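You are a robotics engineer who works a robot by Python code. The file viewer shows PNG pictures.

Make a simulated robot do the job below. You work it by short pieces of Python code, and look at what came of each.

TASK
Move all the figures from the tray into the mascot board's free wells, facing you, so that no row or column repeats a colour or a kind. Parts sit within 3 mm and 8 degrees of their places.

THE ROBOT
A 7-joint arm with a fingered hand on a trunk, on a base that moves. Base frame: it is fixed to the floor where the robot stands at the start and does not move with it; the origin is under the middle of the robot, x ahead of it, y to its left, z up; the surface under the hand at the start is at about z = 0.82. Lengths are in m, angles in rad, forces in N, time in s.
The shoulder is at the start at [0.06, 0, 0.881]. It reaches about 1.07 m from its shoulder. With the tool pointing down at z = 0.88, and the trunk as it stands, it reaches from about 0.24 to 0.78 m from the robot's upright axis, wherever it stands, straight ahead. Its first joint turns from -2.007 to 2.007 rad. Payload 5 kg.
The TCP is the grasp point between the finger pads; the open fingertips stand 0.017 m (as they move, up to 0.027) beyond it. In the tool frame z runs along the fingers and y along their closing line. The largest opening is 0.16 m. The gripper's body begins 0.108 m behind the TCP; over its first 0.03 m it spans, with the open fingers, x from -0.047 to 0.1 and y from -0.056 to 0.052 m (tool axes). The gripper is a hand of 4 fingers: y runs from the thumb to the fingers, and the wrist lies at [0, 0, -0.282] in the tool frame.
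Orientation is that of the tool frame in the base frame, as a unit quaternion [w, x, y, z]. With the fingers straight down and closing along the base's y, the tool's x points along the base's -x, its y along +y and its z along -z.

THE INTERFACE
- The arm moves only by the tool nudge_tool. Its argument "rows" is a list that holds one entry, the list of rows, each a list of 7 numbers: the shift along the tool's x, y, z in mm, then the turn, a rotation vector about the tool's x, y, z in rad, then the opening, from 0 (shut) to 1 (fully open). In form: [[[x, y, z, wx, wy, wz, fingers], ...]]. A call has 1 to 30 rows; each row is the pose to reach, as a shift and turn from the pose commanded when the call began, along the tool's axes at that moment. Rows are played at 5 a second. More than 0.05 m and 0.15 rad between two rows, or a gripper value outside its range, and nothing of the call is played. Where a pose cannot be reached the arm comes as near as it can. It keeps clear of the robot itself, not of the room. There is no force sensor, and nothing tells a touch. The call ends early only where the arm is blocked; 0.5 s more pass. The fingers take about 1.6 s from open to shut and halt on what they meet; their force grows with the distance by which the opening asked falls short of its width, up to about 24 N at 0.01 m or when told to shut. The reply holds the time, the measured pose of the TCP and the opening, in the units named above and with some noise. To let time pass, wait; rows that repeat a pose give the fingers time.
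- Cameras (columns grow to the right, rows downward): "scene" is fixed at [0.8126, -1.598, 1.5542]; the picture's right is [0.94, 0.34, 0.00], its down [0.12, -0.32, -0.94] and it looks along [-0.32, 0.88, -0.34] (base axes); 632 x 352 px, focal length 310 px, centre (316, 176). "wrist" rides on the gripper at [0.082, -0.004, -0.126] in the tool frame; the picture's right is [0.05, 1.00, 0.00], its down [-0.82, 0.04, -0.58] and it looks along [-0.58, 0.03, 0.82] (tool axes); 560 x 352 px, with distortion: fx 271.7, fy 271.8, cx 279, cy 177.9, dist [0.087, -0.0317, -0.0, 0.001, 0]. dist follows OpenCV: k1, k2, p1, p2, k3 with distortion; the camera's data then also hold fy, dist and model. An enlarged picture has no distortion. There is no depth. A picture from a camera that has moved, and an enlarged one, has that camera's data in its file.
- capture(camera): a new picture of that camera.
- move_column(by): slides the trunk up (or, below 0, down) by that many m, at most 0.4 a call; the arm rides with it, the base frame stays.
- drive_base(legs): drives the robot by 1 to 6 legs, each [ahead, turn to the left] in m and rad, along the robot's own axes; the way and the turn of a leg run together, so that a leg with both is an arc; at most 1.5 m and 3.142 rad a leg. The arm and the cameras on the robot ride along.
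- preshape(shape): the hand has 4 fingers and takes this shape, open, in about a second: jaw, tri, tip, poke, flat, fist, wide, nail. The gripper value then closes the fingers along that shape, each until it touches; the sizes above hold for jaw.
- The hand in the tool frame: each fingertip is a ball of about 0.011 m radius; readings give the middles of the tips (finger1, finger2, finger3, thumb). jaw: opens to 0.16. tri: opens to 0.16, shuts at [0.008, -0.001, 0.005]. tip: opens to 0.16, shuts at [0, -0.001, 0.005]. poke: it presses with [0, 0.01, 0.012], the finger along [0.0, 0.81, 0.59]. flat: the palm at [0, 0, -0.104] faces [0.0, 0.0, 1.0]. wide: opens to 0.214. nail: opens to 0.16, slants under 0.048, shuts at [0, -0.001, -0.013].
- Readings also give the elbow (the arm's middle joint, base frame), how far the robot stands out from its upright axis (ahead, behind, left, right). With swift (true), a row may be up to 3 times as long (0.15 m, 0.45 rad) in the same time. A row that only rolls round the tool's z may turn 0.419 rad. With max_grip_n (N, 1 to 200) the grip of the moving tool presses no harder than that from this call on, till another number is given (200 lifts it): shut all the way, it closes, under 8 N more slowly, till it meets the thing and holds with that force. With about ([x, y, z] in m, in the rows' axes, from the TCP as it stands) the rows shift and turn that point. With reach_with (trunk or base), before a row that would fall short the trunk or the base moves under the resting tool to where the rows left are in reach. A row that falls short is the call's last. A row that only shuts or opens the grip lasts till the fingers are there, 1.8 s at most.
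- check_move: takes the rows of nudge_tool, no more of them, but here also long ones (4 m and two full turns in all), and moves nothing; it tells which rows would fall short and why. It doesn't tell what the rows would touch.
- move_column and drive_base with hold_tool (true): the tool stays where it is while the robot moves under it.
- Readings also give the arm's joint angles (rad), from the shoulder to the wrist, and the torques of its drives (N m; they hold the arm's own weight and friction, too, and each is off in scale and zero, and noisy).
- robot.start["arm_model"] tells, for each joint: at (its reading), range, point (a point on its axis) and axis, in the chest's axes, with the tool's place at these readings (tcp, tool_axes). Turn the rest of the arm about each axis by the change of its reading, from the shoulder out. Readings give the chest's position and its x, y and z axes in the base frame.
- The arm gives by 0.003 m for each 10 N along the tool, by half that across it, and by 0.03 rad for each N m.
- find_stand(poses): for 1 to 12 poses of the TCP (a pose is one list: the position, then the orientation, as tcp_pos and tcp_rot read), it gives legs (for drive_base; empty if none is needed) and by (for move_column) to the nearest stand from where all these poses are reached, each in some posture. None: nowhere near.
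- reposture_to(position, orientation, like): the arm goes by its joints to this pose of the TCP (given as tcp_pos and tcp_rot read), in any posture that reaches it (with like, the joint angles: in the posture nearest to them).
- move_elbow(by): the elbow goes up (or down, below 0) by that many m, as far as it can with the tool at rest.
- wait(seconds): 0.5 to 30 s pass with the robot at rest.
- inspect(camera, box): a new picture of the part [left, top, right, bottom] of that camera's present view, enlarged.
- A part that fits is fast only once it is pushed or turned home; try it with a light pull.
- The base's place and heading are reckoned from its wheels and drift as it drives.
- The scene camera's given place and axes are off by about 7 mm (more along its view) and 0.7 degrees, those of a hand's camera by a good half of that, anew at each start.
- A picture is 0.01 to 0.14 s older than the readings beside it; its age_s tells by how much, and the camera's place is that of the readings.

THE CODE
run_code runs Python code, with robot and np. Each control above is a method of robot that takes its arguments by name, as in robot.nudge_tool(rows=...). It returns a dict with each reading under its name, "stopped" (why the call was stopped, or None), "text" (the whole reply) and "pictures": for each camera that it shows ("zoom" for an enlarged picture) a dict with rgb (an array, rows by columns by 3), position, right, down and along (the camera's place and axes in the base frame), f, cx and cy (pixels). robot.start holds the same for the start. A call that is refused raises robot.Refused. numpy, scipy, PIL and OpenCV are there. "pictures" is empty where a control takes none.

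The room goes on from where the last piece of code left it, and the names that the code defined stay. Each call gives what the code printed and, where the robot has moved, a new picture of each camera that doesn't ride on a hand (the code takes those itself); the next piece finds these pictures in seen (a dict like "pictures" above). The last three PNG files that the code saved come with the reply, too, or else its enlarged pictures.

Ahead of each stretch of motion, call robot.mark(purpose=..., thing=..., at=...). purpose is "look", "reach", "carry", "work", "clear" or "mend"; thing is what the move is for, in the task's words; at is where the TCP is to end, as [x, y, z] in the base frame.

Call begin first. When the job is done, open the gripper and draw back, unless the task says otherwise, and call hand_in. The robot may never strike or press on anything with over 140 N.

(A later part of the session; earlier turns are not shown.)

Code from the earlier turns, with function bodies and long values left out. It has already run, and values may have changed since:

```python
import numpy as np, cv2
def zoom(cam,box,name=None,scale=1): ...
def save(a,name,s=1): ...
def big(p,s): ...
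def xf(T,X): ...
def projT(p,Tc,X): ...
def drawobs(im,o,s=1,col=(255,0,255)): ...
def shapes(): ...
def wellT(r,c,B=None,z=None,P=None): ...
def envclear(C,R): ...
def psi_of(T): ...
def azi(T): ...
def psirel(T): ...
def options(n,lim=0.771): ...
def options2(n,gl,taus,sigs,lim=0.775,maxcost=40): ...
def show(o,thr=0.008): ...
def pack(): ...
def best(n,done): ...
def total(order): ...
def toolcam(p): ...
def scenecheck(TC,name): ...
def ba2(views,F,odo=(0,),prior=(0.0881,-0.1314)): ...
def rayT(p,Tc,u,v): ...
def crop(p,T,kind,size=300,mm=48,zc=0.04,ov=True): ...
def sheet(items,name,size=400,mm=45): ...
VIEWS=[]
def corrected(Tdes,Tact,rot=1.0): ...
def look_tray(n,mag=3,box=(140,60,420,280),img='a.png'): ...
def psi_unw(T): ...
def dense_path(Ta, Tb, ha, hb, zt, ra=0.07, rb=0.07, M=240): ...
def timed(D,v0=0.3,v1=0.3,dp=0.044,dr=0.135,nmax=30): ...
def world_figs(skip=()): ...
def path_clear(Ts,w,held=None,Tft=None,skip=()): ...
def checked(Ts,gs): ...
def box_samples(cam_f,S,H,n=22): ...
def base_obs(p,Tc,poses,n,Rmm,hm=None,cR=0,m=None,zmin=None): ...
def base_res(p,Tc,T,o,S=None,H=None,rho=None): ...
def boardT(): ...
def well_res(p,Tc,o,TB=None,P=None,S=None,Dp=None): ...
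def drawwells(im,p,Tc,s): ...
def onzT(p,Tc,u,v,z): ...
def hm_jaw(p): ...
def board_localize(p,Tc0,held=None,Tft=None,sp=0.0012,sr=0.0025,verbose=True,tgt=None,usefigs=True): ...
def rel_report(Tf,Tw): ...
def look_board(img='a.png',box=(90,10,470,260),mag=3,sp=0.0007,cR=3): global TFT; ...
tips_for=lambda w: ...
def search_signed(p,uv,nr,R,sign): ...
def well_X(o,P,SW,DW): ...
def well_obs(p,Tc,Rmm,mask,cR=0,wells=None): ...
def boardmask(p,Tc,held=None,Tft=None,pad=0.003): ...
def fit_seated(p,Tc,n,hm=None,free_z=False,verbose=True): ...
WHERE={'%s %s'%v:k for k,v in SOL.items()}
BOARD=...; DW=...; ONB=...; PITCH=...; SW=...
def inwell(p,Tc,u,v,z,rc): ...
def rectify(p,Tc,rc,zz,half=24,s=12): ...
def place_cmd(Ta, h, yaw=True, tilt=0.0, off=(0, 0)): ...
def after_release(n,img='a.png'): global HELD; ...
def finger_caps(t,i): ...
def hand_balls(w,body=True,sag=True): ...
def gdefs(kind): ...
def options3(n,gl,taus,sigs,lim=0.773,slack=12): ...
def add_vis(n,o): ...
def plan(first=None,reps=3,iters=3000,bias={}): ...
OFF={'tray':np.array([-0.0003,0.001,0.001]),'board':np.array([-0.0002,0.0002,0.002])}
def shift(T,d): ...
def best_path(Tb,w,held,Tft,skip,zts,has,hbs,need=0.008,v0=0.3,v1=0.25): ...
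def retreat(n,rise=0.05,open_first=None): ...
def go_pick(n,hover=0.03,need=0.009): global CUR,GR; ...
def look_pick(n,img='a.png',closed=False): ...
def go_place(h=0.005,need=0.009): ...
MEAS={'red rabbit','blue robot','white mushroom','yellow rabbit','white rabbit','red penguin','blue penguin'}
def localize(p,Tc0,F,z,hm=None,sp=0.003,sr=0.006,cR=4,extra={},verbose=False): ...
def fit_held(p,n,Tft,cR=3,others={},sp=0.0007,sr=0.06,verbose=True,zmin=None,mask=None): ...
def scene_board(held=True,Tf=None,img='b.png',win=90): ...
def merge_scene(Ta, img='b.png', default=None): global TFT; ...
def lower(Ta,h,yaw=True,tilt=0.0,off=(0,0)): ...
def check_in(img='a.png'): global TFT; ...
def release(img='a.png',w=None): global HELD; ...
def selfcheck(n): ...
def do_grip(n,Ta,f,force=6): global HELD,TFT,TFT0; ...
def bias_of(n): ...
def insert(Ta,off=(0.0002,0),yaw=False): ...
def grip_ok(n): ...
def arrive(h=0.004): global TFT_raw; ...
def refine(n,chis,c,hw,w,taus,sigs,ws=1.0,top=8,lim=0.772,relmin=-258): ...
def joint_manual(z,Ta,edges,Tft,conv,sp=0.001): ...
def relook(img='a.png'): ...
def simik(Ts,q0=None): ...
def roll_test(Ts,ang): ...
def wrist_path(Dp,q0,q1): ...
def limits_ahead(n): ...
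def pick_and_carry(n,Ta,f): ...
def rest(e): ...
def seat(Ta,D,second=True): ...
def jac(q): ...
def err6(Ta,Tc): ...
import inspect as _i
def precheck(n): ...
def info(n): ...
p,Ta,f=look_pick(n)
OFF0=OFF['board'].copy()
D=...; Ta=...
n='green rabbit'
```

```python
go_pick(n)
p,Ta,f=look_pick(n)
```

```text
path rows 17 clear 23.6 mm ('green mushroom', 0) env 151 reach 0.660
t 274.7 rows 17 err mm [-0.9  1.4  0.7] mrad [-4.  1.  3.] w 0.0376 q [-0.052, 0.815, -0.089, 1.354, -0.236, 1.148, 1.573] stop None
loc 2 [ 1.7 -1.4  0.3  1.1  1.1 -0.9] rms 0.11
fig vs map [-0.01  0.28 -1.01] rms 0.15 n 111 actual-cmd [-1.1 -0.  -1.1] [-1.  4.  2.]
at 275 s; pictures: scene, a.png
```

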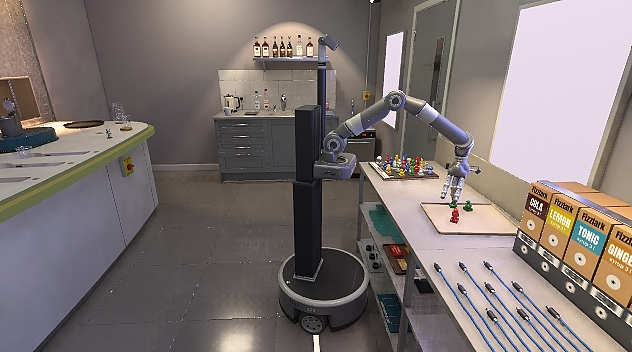

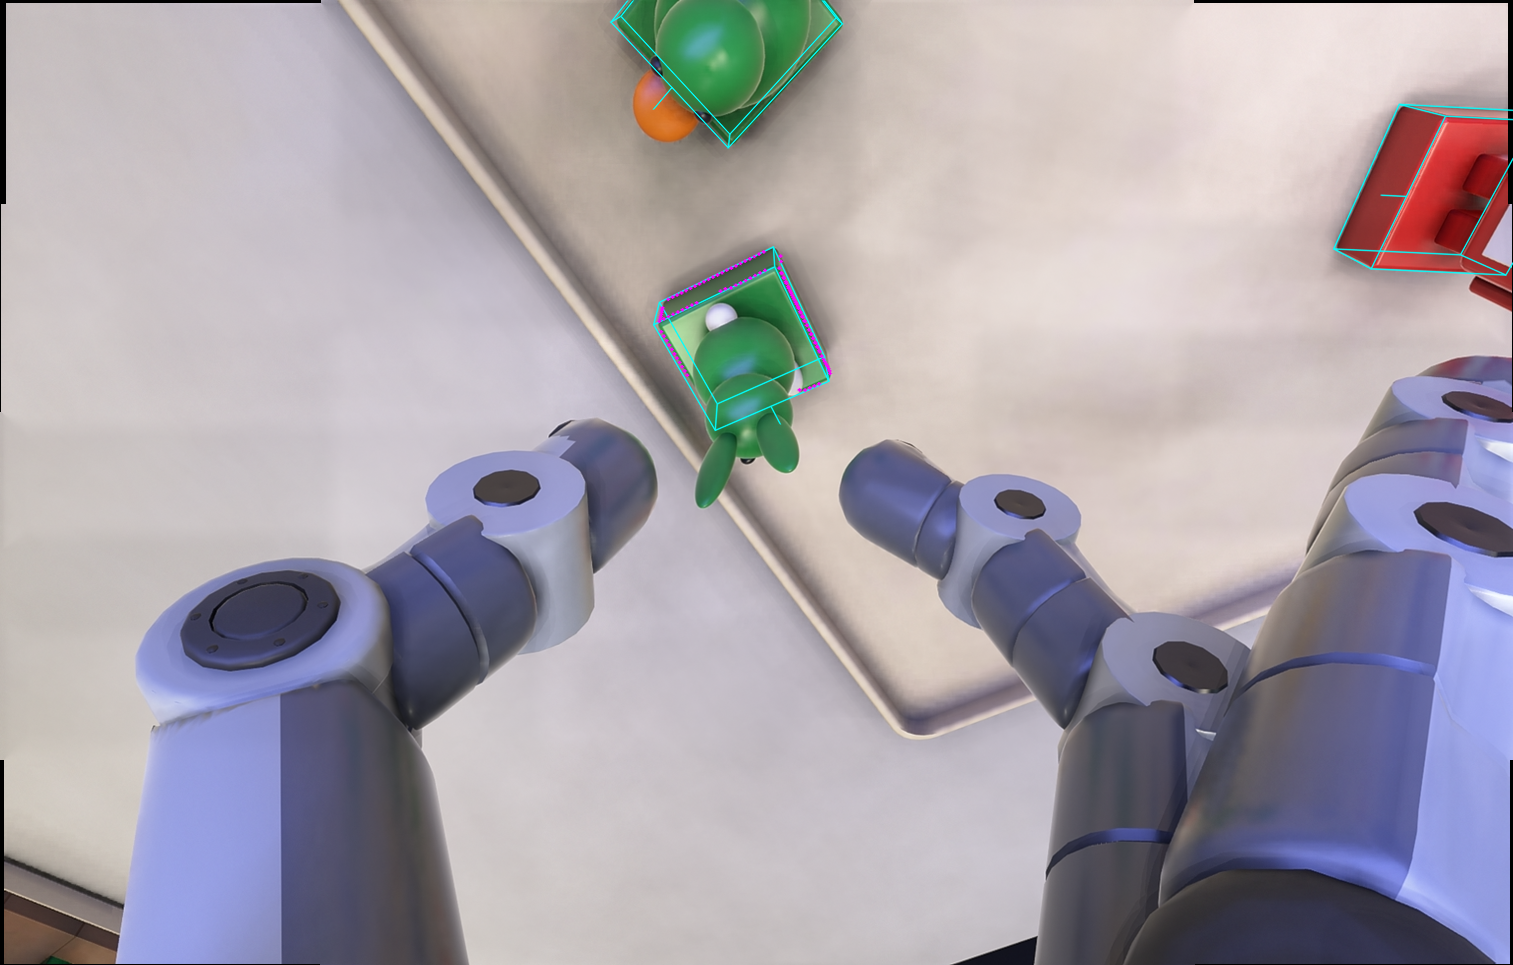

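```python
OFF['board']=np.array([-0.0013,-0.0005,0.0026])
p,Ta,D=pick_and_carry(n,Ta,f)
OFF['board']=OFF0.copy()
```

```text
t 277.2 rows 5 err mm [-1.8  1.5  1.5] mrad [-4.  5.  7.] w 0.0162 q [-0.056, 0.855, -0.093, 1.36, -0.211, 1.094, 1.602] stop None
tips [[0.0294, 0.1118, -0.0059], [-0.0002, 0.0167, 0.0063], [-0.0303, 0.1142, -0.0071], [-0.0003, -0.0209, 0.0039]]
fig vs map [-0.    0.06 -0.83] rms 0.04 n 109 actual-cmd [-1.9 -0.9  0.4] [-2.  6.  5.]
pinch point in tool [ 0.7  -1.39  6.3 ]
held shift mm [-0.42  0.26 -0.08] turn deg [0.4 0.6 0.1] base moved [ 0.12 -0.04 -0.12] rms 0.03 n 108
grip: off [ 0.3 -0.6  1.4] turned 1.0 width 0.0162
path rows 23 clear 15.0 mm ('blue duck', 22) env 151 reach 0.662
t 282.3 rows 23 err mm [-1.  -0.6  1.6] mrad [0. 3. 2.] w 0.0158 q [-1.068, 0.709, 0.12, 1.58, -0.354, 1.018, 2.635] stop None
tips [[0.0302, 0.095, 0.0048], [-0.0002, 0.0167, 0.0063], [-0.03, 0.0943, 0.005], [-0.0003, -0.0209, 0.0039]]
held shift mm [-0.06 -0.01  0.12] turn deg [0.5 0.  0.2] base moved [-0.03 -0.41  0.1 ] rms 0.03 n 108
board loc [ 0.3 -1.  -0.7 -0.3 -0.9  1.1] pts 74 wells 6 figs 6 rms 0.04 target pts 28 res 0.06
actual-cmd [-1.03 -0.05  1.91] [ 3.  7. -1.]
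base vs well: xy [-0.37 -0.95] above floor 10.0 tilt [-0.8 -0. ] yaw -0.3 play left -0.30
scene wells rms 0.10 n 31
scene: right/up 0.09 0.71  along ray -0.66 (sd 0.58, n 51) used -0.25
base vs well: xy [-0.47 -0.9 ] above floor 10.2 tilt [-0.8 -0. ] yaw -0.3 play left -0.24
at 282 s; pictures: scene, c.png, a.png, b.png
```

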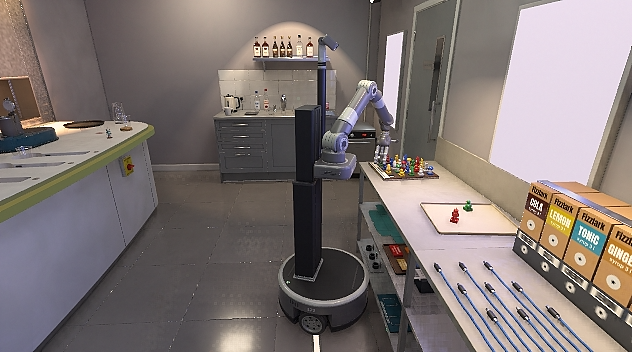

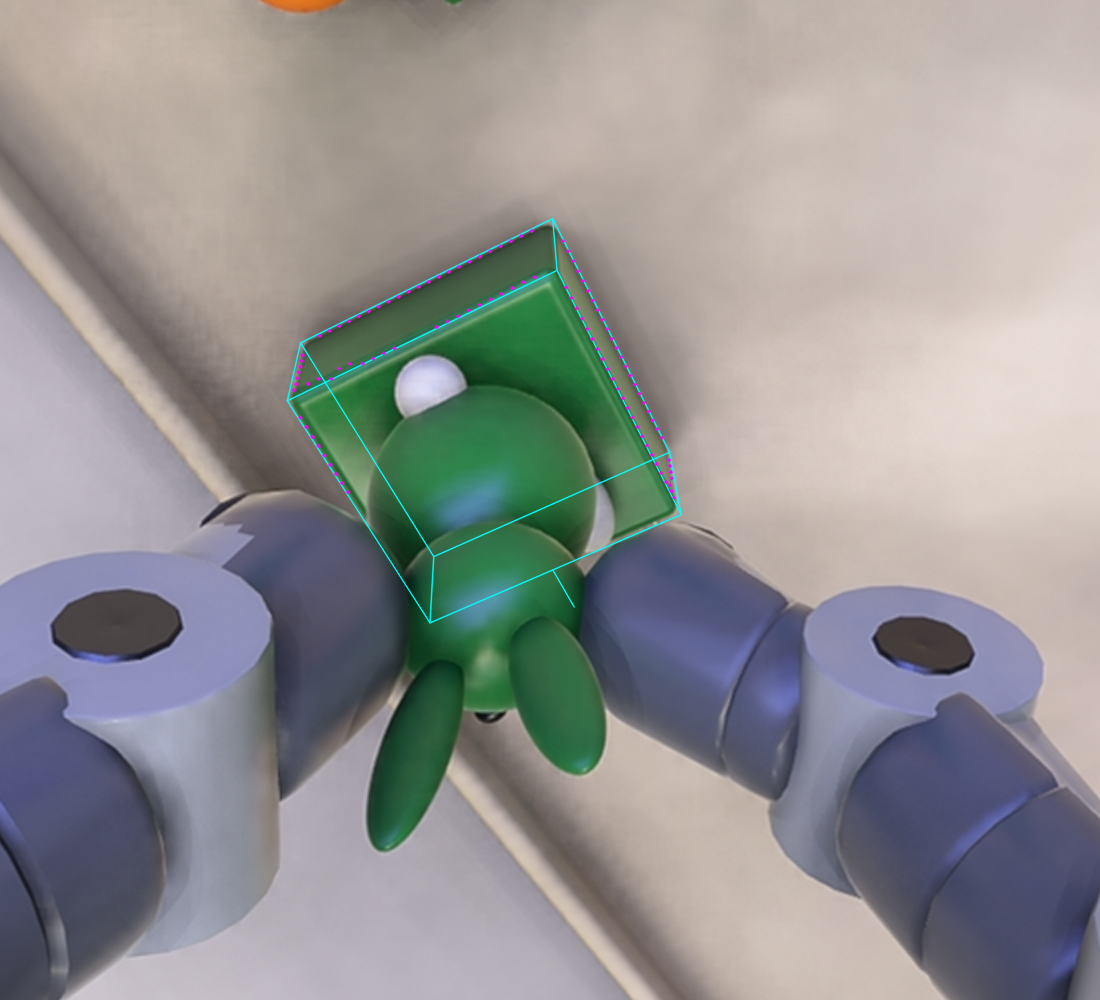

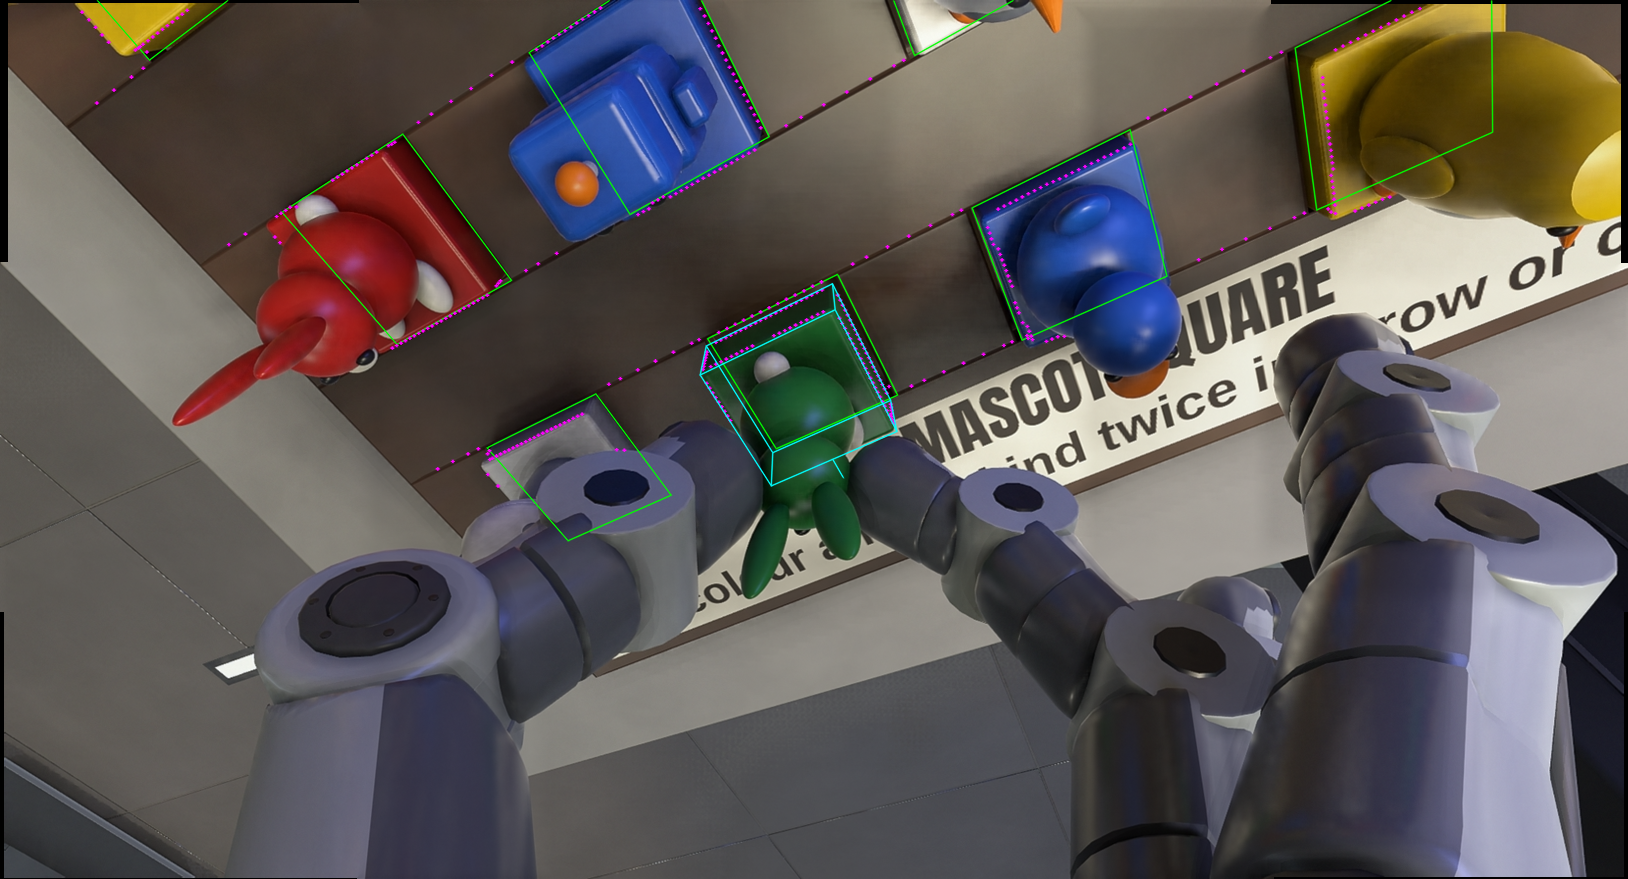

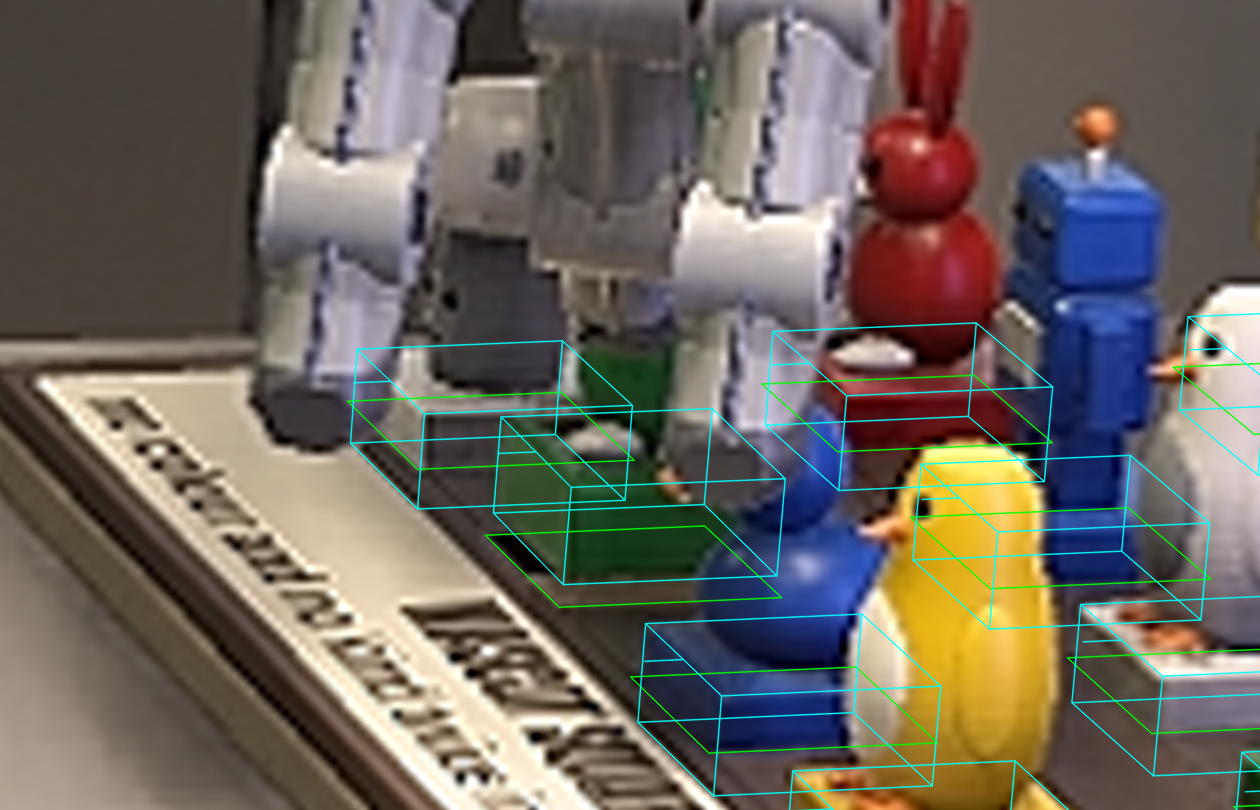

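```python
ok,Ta,D=seat(Ta,D,second=False)
```

```text
t 283.7 rows 4 err mm [-2.4  0.4  2.5] mrad [2. 3. 0.] w 0.0158 q [-1.07, 0.723, 0.119, 1.583, -0.349, 0.995, 2.642] stop None
board loc [ 0.3 -1.1 -0.1 -1.7 -1.2  0.2] pts 60 wells 6 figs 5 rms 0.02 
if it has not moved in the pinch: base vs well: xy [-0.15 -2.11] above floor 0.7 tilt [-0.8  0. ] yaw -0.2 play left -1.44
held shift mm [0.03 0.14 0.12] turn deg [ 0.3 -0.   0.5] base moved [ 0.02 -0.11  0.11] rms 0.02 n 56
base vs well: xy [-0.22 -2.19] above floor 0.6 tilt [-1.1  0.2] yaw -0.7 play left -1.67
NOT seated tilt 1.1
at 284 s; pictures: scene, a.png
```

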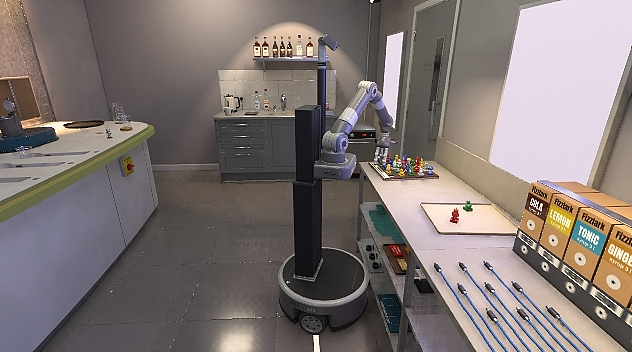

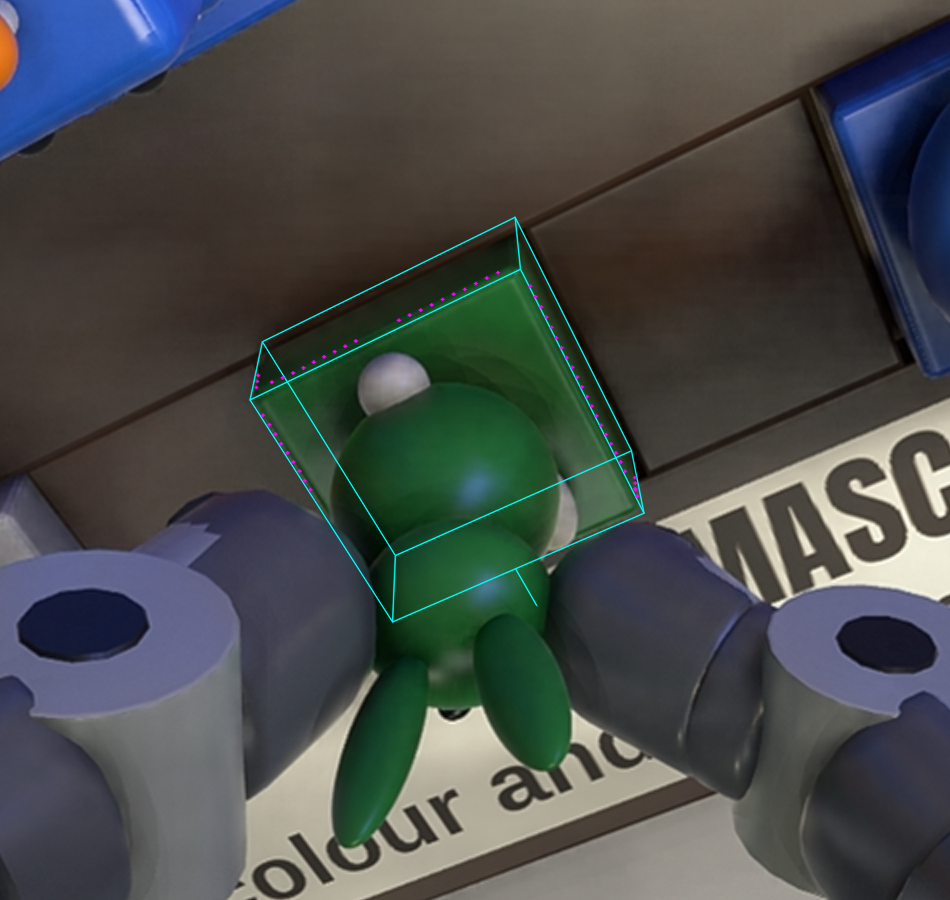

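```python
D2=merge_scene(Ta,'b.png',0.0) if False else None
zoom('scene',[368,158,396,178],'b.png',4)
zoom('wrist',[220,70,340,170],'c.png',2)
```

```text
at 284 s; pictures: c.png
```

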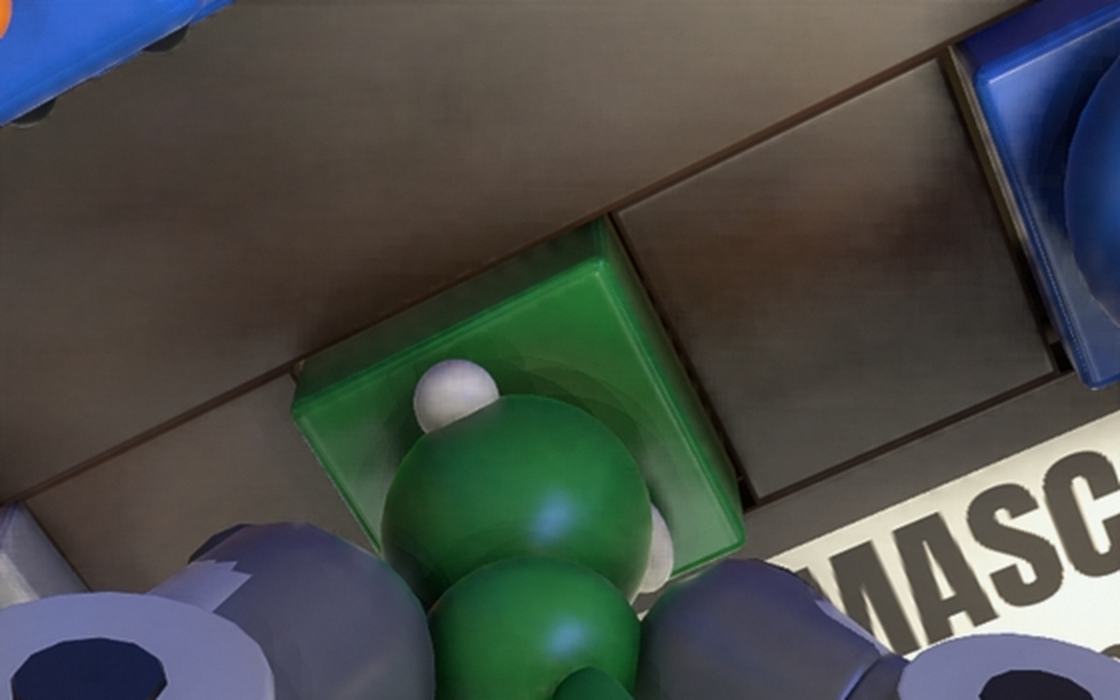

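```python
p=release('c.png')
n='red robot'
print(info(n))
out=refine(n,[0,180],(0,0,57.5),7.5,28,[-8,-4,0,4,8],[-4,0,4],top=4)
out2=refine(n,[90,270],(0,0,58.5),9.5,31,[-16,-8,-4,0,4,8,16],[-8,-4,0,4,8],top=6)
o3=refine('green duck',list(range(60,121,15))+list(range(240,301,15)),(4.7,0,46.2),9.7,32,list(range(-32,33,4)),[-12,-8,-4,0,4,8,12],top=14)
```

```text
t 285.8 rows 4 err mm [-2.2 -0.2  3.6] mrad [2. 3. 2.] w 0.0343 q [-1.072, 0.648, 0.115, 1.569, -0.365, 1.101, 2.599] stop None
board loc [-0.5 -2.  -3.  -1.4 -0.5 -1.5] pts 73 wells 8 figs 5 rms 0.04 
green rabbit in well: xy [-0.57 -1.94] z 0.34 yaw 0.2 n 62 rms 0.02
green rabbit in well: xy [-0.43 -2.02] z 0.00 yaw 0.3 n 62 rms 0.04
red robot (180, (0, 0, 57.5), 7.5, 28, 2) 0 0 rel -185 -116 yaw -3.40 -1.08 now -3.17 reach 0.665 0.487
joints ahead: q5 -0.55..-0.17 q6 0.81..1.29 q7 0.40..2.59
whole way in reach: True
True
(180, (0, 0, 57.5)) 0 0 cost 0.0 clear 34 12 own 7 rel -185 -115 yaw -194 -61 reach 0.665 0.487
(180, (0, 0, 57.5)) -4 0 cost 1.2 clear 34 12 own 7 rel -185 -113 yaw -194 -61 reach 0.646 0.479
(180, (0, 0, 57.5)) 4 0 cost 1.2 clear 34 12 own 7 rel -185 -118 yaw -194 -61 reach 0.685 0.496
(180, (0, 0, 57.5)) -8 0 cost 2.4 clear 32 12 own 7 rel -185 -111 yaw -194 -61 reach 0.626 0.471
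(270, (0, 0, 58.5)) 0 -4 cost 5.1 clear 34 10 own 4 rel -95 -23 yaw -104 28 reach 0.646 0.479
(270, (0, 0, 58.5)) 0 0 cost 6.0 clear 35 7 own 4 rel -95 -26 yaw -104 28 reach 0.666 0.487
(270, (0, 0, 58.5)) -4 -4 cost 6.3 clear 34 10 own 4 rel -93 -23 yaw -105 28 reach 0.645 0.497
(270, (0, 0, 58.5)) 4 -4 cost 6.3 clear 34 10 own 4 rel -96 -24 yaw -104 28 reach 0.648 0.460
(270, (0, 0, 58.5)) -4 0 cost 7.1 clear 35 7 own 4 rel -93 -25 yaw -104 28 reach 0.665 0.505
(270, (0, 0, 58.5)) 4 0 cost 7.2 clear 35 7 own 4 rel -96 -27 yaw -104 28 reach 0.668 0.469
(270, (4.7, 0, 46.2)) 24 0 cost 8.2 clear 13 10 own 7 rel -70 -39 yaw -57 28 reach 0.679 0.761
(270, (4.7, 0, 46.2)) 28 0 cost 9.4 clear 11 11 own 7 rel -72 -40 yaw -57 28 reach 0.673 0.747
(255, (4.7, 0, 46.2)) 24 -4 cost 11.6 clear 19 14 own 7 rel -84 -53 yaw -71 14 reach 0.689 0.767
(255, (4.7, 0, 46.2)) 32 0 cost 12.2 clear 9 15 own 7 rel -88 -58 yaw -72 13 reach 0.708 0.764
(270, (4.7, 0, 46.2)) 32 0 cost 12.3 clear 9 11 own 7 rel -73 -41 yaw -57 28 reach 0.668 0.734
(255, (4.7, 0, 46.2)) 28 -4 cost 12.4 clear 16 14 own 7 rel -85 -54 yaw -70 15 reach 0.688 0.757
(255, (4.7, 0, 46.2)) 32 -4 cost 13.6 clear 14 14 own 7 rel -86 -55 yaw -70 15 reach 0.688 0.748
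(255, (4.7, 0, 46.2)) 20 -8 cost 14.0 clear 20 13 own 7 rel -81 -50 yaw -69 16 reach 0.671 0.762
(300, (4.7, 0, 46.2)) 20 0 cost 14.5 clear 15 6 own 7 rel -36 -5 yaw -27 58 reach 0.645 0.756
(255, (4.7, 0, 46.2)) 24 -8 cost 15.2 clear 20 13 own 7 rel -82 -51 yaw -69 16 reach 0.669 0.751
(300, (4.7, 0, 46.2)) 20 4 cost 16.1 clear 8 9 own 7 rel -39 -8 yaw -29 56 reach 0.657 0.758
(255, (4.7, 0, 46.2)) 28 -8 cost 16.4 clear 20 13 own 7 rel -83 -51 yaw -68 17 reach 0.668 0.741
(240, (4.7, 0, 46.2)) 28 -8 cost 17.1 clear 20 15 own 7 rel -99 -68 yaw -83 2 reach 0.704 0.768
(240, (4.7, 0, 46.2)) 32 -8 cost 17.6 clear 20 14 own 7 rel -99 -69 yaw -83 2 reach 0.708 0.763
at 286 s; pictures: scene, c.png
```

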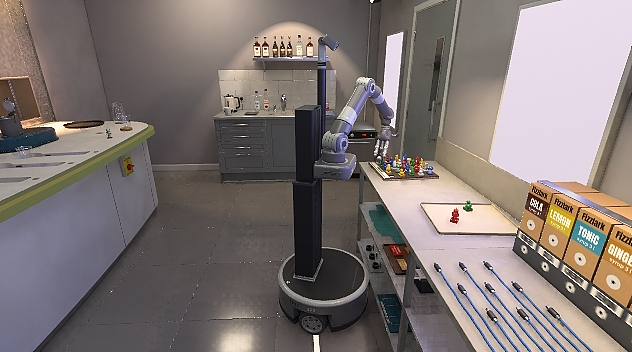

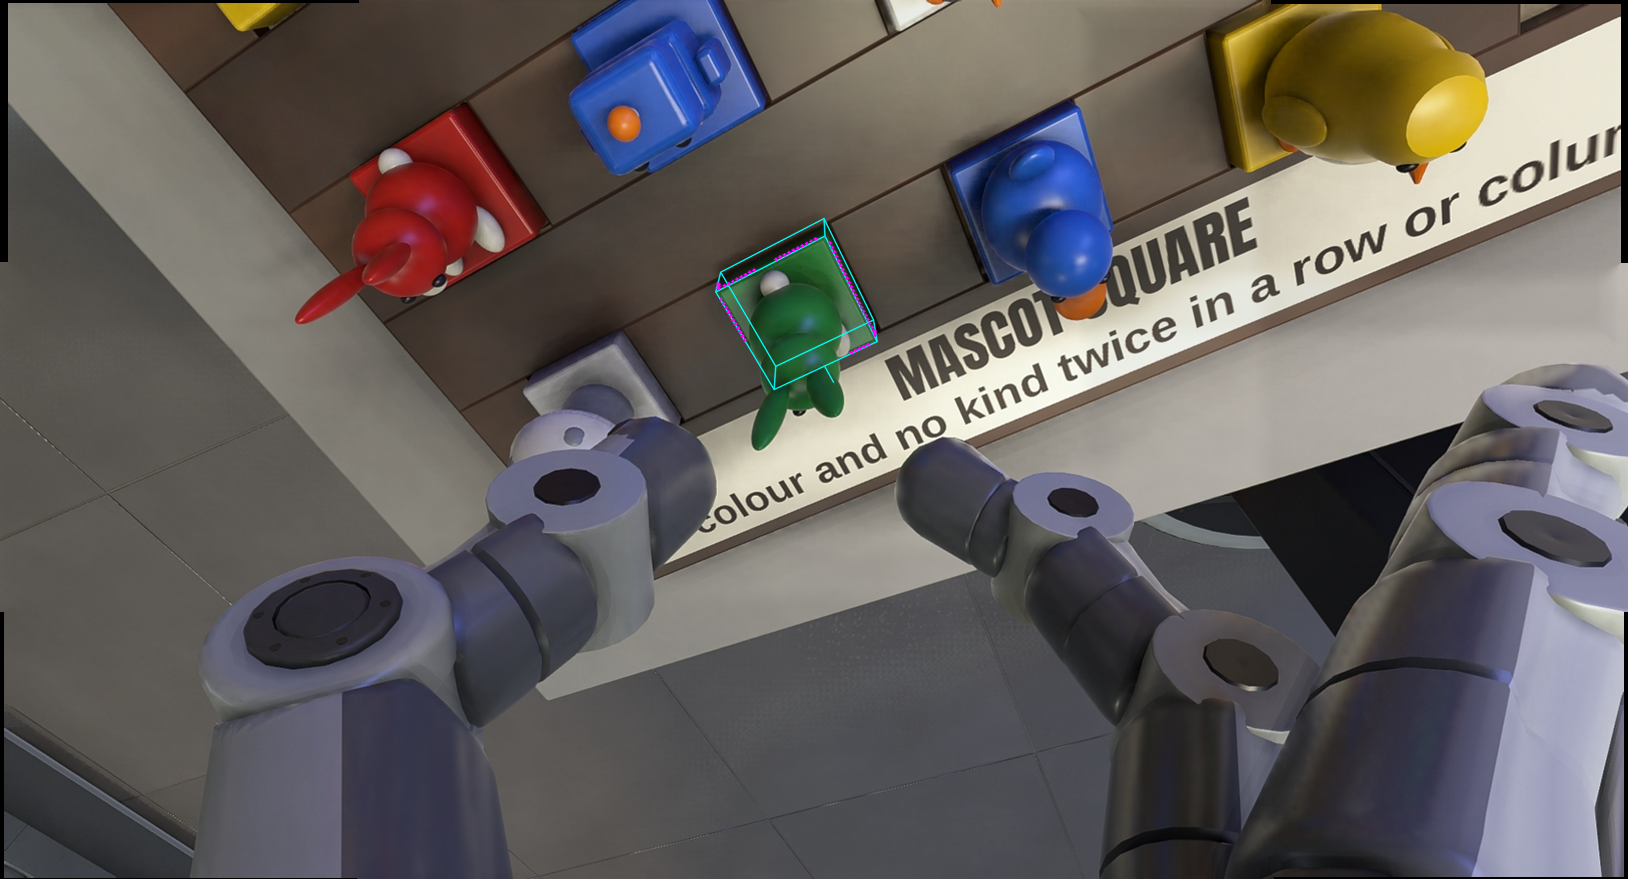

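```python
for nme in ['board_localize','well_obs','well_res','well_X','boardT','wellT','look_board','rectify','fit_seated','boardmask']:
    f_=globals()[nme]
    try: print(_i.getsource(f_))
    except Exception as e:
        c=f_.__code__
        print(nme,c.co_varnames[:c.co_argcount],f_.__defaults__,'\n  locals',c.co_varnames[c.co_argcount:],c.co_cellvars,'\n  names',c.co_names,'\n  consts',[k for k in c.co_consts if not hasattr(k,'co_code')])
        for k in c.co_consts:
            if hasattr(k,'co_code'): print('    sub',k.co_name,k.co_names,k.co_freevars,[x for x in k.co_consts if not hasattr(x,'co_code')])
print({k:np.round((np.linalg.inv(wellT(*WHERE[k]))@v)[:3,3]*1e3,2).tolist() if np.shape(v)==(4,4) else v for k,v in MEAS.items()})
print(len(VIEWS))
```

```text
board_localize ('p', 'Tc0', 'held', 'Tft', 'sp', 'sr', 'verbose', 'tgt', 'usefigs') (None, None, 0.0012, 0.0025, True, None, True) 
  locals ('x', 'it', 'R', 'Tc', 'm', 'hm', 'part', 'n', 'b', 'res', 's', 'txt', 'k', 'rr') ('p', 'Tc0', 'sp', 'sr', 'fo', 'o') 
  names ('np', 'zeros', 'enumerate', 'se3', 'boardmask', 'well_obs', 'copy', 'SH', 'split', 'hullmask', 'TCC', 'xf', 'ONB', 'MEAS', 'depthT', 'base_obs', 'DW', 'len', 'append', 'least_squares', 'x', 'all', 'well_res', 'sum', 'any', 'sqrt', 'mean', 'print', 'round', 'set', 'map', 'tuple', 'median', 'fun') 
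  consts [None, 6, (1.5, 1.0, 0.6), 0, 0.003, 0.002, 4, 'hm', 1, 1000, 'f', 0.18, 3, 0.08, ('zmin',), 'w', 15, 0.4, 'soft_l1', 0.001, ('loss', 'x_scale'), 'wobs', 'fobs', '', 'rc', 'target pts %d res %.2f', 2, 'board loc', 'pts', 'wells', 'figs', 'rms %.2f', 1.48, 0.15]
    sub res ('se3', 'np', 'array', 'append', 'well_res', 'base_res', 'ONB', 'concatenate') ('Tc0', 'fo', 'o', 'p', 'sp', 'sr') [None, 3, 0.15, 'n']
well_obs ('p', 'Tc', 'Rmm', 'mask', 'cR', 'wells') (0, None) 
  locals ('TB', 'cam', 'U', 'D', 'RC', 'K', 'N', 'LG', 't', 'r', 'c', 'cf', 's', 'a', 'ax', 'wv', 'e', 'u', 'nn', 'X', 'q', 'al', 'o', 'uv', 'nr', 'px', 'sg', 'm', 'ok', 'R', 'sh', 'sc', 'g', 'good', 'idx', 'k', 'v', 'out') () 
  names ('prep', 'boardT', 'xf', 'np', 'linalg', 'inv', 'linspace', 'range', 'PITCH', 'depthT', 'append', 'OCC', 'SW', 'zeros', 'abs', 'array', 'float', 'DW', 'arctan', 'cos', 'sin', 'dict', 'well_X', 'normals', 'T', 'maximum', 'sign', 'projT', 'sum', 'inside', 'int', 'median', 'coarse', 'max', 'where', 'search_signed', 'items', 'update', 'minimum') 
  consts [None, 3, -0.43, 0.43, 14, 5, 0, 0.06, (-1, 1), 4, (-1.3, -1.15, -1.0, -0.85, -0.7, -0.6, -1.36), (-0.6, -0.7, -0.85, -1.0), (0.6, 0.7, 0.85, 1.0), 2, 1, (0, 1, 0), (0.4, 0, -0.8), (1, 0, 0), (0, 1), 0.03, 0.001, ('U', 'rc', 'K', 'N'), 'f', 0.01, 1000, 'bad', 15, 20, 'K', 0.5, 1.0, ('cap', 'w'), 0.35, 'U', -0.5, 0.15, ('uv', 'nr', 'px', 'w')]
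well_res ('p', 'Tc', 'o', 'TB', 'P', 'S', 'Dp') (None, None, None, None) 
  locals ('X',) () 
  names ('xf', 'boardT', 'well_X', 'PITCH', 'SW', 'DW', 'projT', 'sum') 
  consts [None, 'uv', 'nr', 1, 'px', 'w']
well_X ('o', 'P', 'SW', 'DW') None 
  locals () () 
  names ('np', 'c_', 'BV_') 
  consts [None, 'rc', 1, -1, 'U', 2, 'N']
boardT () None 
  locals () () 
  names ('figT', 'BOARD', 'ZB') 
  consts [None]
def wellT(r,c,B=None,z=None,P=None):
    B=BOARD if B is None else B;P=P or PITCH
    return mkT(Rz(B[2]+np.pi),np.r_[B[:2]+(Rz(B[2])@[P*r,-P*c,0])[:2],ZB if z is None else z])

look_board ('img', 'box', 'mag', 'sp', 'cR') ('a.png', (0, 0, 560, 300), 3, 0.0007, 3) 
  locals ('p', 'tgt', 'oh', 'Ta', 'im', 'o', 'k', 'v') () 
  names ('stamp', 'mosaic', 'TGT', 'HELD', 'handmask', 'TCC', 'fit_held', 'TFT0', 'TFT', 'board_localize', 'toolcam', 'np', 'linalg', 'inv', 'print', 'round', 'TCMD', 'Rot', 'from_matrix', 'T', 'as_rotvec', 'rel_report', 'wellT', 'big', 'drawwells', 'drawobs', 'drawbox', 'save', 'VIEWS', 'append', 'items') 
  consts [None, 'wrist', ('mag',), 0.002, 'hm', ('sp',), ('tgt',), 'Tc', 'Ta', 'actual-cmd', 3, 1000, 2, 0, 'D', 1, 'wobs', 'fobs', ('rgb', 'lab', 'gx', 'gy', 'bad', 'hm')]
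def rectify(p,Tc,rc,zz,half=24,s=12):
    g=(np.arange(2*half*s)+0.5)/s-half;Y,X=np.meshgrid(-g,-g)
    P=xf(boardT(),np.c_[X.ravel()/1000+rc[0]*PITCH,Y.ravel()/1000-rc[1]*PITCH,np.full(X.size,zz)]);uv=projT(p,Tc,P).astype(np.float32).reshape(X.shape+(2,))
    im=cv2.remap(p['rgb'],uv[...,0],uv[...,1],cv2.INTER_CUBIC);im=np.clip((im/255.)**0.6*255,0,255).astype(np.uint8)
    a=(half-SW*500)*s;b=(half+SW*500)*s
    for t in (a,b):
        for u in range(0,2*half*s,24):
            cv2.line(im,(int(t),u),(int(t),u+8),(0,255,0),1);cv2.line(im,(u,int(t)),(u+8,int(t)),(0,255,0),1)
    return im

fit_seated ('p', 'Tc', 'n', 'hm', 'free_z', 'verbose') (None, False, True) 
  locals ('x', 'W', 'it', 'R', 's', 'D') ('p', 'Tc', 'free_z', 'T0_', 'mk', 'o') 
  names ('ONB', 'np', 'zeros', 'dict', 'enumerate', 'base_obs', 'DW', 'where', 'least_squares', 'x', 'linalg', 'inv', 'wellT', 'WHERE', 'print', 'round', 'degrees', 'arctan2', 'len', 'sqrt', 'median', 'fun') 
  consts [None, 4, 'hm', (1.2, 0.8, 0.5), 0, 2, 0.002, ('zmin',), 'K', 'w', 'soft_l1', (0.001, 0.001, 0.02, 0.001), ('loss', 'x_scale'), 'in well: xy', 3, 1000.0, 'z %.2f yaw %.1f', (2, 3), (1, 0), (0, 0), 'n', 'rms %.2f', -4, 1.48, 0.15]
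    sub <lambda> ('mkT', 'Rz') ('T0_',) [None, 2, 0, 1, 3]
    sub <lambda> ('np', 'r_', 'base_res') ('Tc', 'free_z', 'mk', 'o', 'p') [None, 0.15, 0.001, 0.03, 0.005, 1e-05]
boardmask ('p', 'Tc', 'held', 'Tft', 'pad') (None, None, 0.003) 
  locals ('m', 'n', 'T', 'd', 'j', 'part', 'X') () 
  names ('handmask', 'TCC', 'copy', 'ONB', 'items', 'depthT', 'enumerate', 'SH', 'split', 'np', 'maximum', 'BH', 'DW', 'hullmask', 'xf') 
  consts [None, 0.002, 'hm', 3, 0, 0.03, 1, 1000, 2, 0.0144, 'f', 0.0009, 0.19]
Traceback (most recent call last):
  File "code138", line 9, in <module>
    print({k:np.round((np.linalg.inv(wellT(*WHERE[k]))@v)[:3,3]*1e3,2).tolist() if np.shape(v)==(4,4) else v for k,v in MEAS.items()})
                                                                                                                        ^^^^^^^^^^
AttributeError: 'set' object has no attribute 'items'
at 286 s; pictures: none, as the robot has not moved
```

```python
print({k:np.round((np.linalg.inv(wellT(*WHERE[k]))@ONB[k])[:2,3]*1e3,2).tolist() for k in ONB},MEAS)
print(BOARD,PITCH,SW,DW)
ims=[rectify(p,p['Tc'],rc,DW,26,10) for rc in [(0,1),(0,2),(1,1),(1,0),(0,0),(0,3)]]
save(np.vstack([np.hstack(ims[:3]),np.hstack(ims[3:])]),'a.png')
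im=big(p,2);drawwells(im,p,p['Tc'],2)
for nn,b in p['fobs']: drawobs(im,b,2)
drawobs(im,p['wobs'],2)
save(im[0:1000,700:2400],'b.png')
```

```text
{'white mushroom': [0.0, 0.0], 'blue penguin': [0.0, 0.0], 'blue robot': [0.0, 0.0], 'red penguin': [-0.0, 0.0], 'yellow rabbit': [0.0, 0.0], 'white rabbit': [-0.0, 0.0], 'red rabbit': [-0.34, -0.42], 'yellow robot': [-0.45, 0.67], 'red duck': [0.16, 0.34], 'white duck': [-0.46, -0.32], 'green penguin': [-0.11, 0.01], 'blue rabbit': [-0.47, -0.63], 'green robot': [0.68, 0.58], 'white penguin': [-0.19, 0.43], 'blue duck': [-0.5, 0.58], 'red mushroom': [-0.38, -0.81], 'yellow mushroom': [0.28, 0.66], 'yellow duck': [0.13, 0.28], 'blue mushroom': [0.49, 0.14], 'yellow penguin': [0.4, -0.12], 'white robot': [0.37, -0.77], 'green mushroom': [0.67, 0.42], 'green rabbit': [0.0, 0.0]} {'green robot', 'yellow mushroom', 'blue mushroom', 'white mushroom', 'white robot', 'white penguin', 'white rabbit', 'green mushroom', 'green penguin', 'blue penguin', 'yellow duck', 'white duck', 'blue robot', 'red mushroom', 'blue duck', 'green rabbit', 'yellow robot', 'red penguin', 'red rabbit', 'yellow rabbit', 'blue rabbit', 'red duck', 'yellow penguin'}
[0.4779 0.6523 0.4948] 0.06792086041583975 0.03499718732009393 0.006768576226672199
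Traceback (most recent call last):
  File "code139", line 6, in <module>
    for nn,b in p['fobs']: drawobs(im,b,2)
        ^^^^
ValueError: too many values to unpack (expected 2)
at 286 s; pictures: a.png
```

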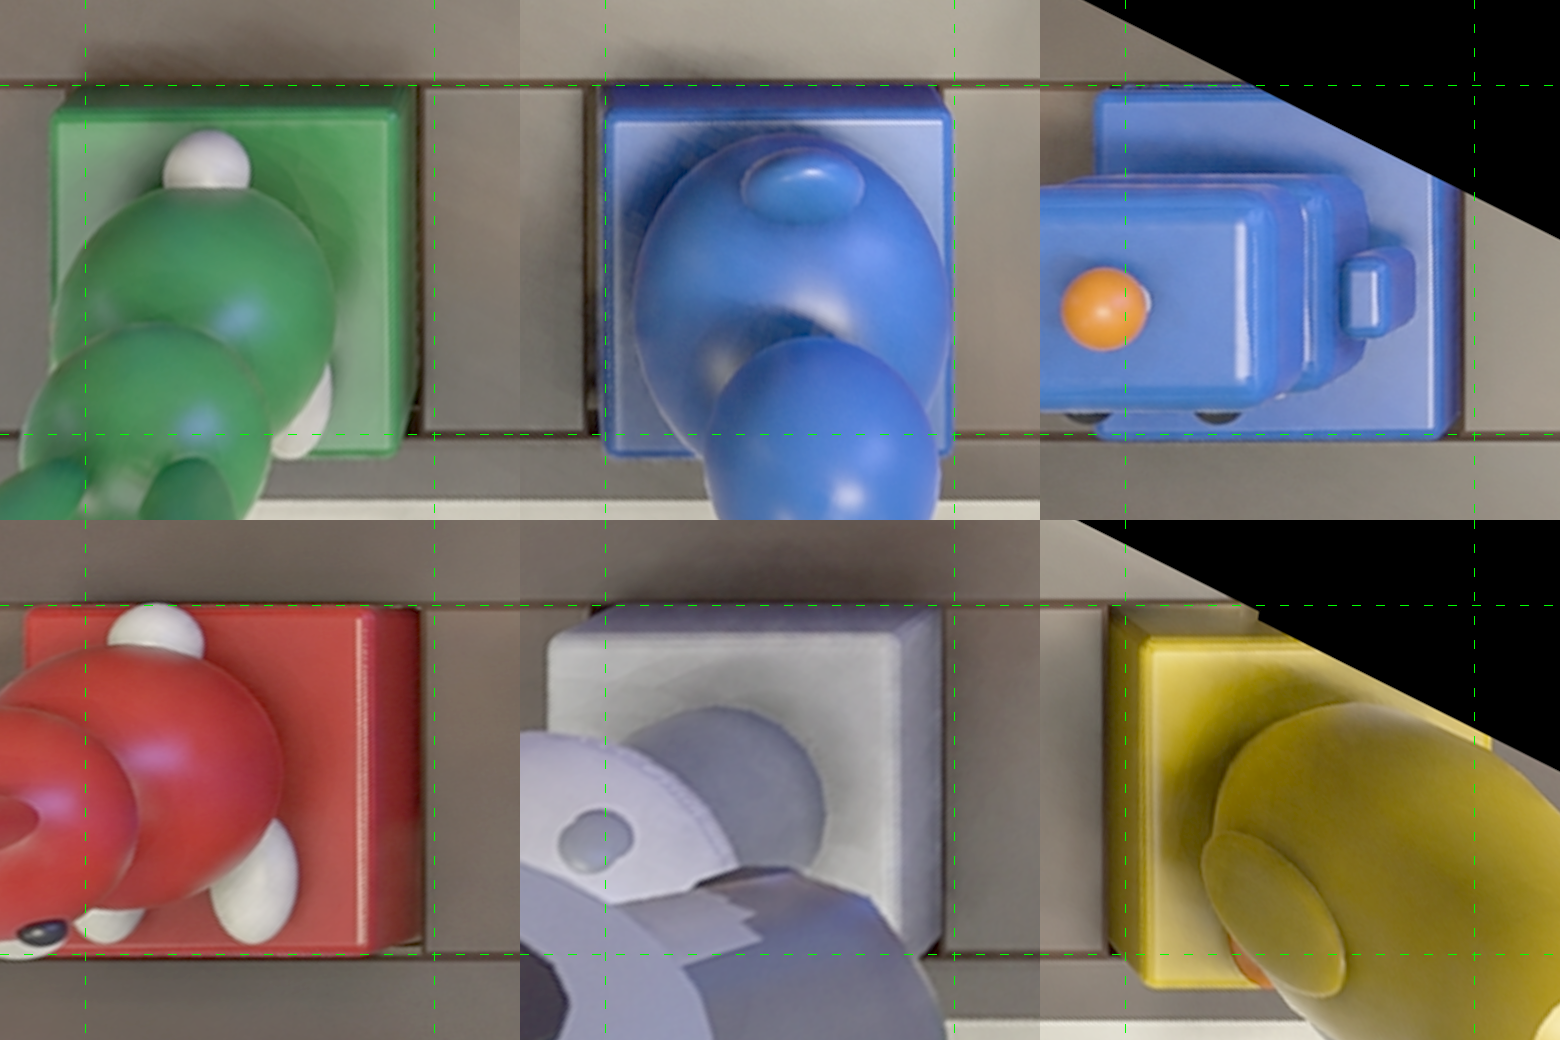

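```python
def rect2(p,Tc,x0,x1,y0,y1,zz=None,s=8,gam=0.6):
    # board frame, mm: x toward the back, y toward the left; picture: up = back, left = left
    zz=DW if zz is None else zz
    X,Y=np.meshgrid(np.arange(x1*s,x0*s,-1)/s-0.5/s,np.arange(y1*s,y0*s,-1)/s-0.5/s,indexing='ij')
    P=xf(boardT(),np.c_[X.ravel()/1000,Y.ravel()/1000,np.full(X.size,zz)]);uv=projT(p,Tc,P).astype(np.float32).reshape(X.shape+(2,))
    im=cv2.remap(p['rgb'],uv[...,0],uv[...,1],cv2.INTER_CUBIC)
    return np.clip((im/255.)**gam*255,0,255).astype(np.uint8),X[:,0],Y[0]
im,xs,ys=rect2(p,p['Tc'],-30,100,-170,55,s=7)
save(im,'a.png')
def prof(p,Tc,x0,x1,y0,y1,zz=None):
    im,xs,ys=rect2(p,Tc,x0,x1,y0,y1,zz,10,1.0);g=im.astype(float).mean(2).mean(0);return ys,g
def edges(ys,g,k=4):
    from scipy.ndimage import gaussian_filter1d as gf
    d=gf(g,1.5,order=1);i=[j for j in range(1,len(d)-1) if abs(d[j])>=abs(d[j-1]) and abs(d[j])>abs(d[j+1])];i=sorted(i,key=lambda j:-abs(d[j]))[:k]
    return [(round(ys[j],2),round(d[j],1)) for j in sorted(i)]
for a in [(25,45,25,55),(-10,10,25,55),(55,80,25,55),(-10,10,-24,-12),(55,80,-24,-12),(-10,10,-92,-80),(55,75,-92,-80),(-10,10,-124,-112),(-10,10,-192,-180)]:
    print(a,edges(*prof(p,p['Tc'],*a)))
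```

```text
(25, 45, 25, 55) [(np.float64(50.45), np.float64(-0.6)), (np.float64(45.95), np.float64(0.6)), (np.float64(45.25), np.float64(-10.4)), (np.float64(44.65), np.float64(4.3))]
(-10, 10, 25, 55) [(np.float64(45.95), np.float64(0.9)), (np.float64(45.35), np.float64(-8.3)), (np.float64(44.65), np.float64(3.4)), (np.float64(41.75), np.float64(0.7))]
(55, 80, 25, 55) [(np.float64(45.85), np.float64(0.5)), (np.float64(45.25), np.float64(-8.4)), (np.float64(44.65), np.float64(2.9)), (np.float64(39.45), np.float64(0.5))]
(-10, 10, -24, -12) [(np.float64(-12.25), np.float64(-4.4)), (np.float64(-14.95), np.float64(-1.6)), (np.float64(-16.15), np.float64(-7.9)), (np.float64(-16.65), np.float64(4.9))]
(55, 80, -24, -12) [(np.float64(-12.35), np.float64(-0.6)), (np.float64(-15.25), np.float64(-1.1)), (np.float64(-16.65), np.float64(5.9)), (np.float64(-17.55), np.float64(0.5))]
(-10, 10, -92, -80) [(np.float64(-80.75), np.float64(-6.0)), (np.float64(-81.45), np.float64(-3.2)), (np.float64(-83.55), np.float64(-3.1)), (np.float64(-84.45), np.float64(7.2))]
(55, 75, -92, -80) [(np.float64(-80.75), np.float64(11.7)), (np.float64(-81.25), np.float64(-17.8)), (np.float64(-81.85), np.float64(-4.1)), (np.float64(-84.45), np.float64(14.2))]
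(-10, 10, -124, -112) [(np.float64(-116.05), np.float64(-7.2)), (np.float64(-117.55), np.float64(6.2)), (np.float64(-119.25), np.float64(7.0)), (np.float64(-119.85), np.float64(-4.6))]
(-10, 10, -192, -180) [(np.float64(-183.95), np.float64(-7.1)), (np.float64(-187.65), np.float64(5.4)), (np.float64(-188.35), np.float64(6.7)), (np.float64(-189.05), np.float64(4.8))]
at 286 s; pictures: a.png
```

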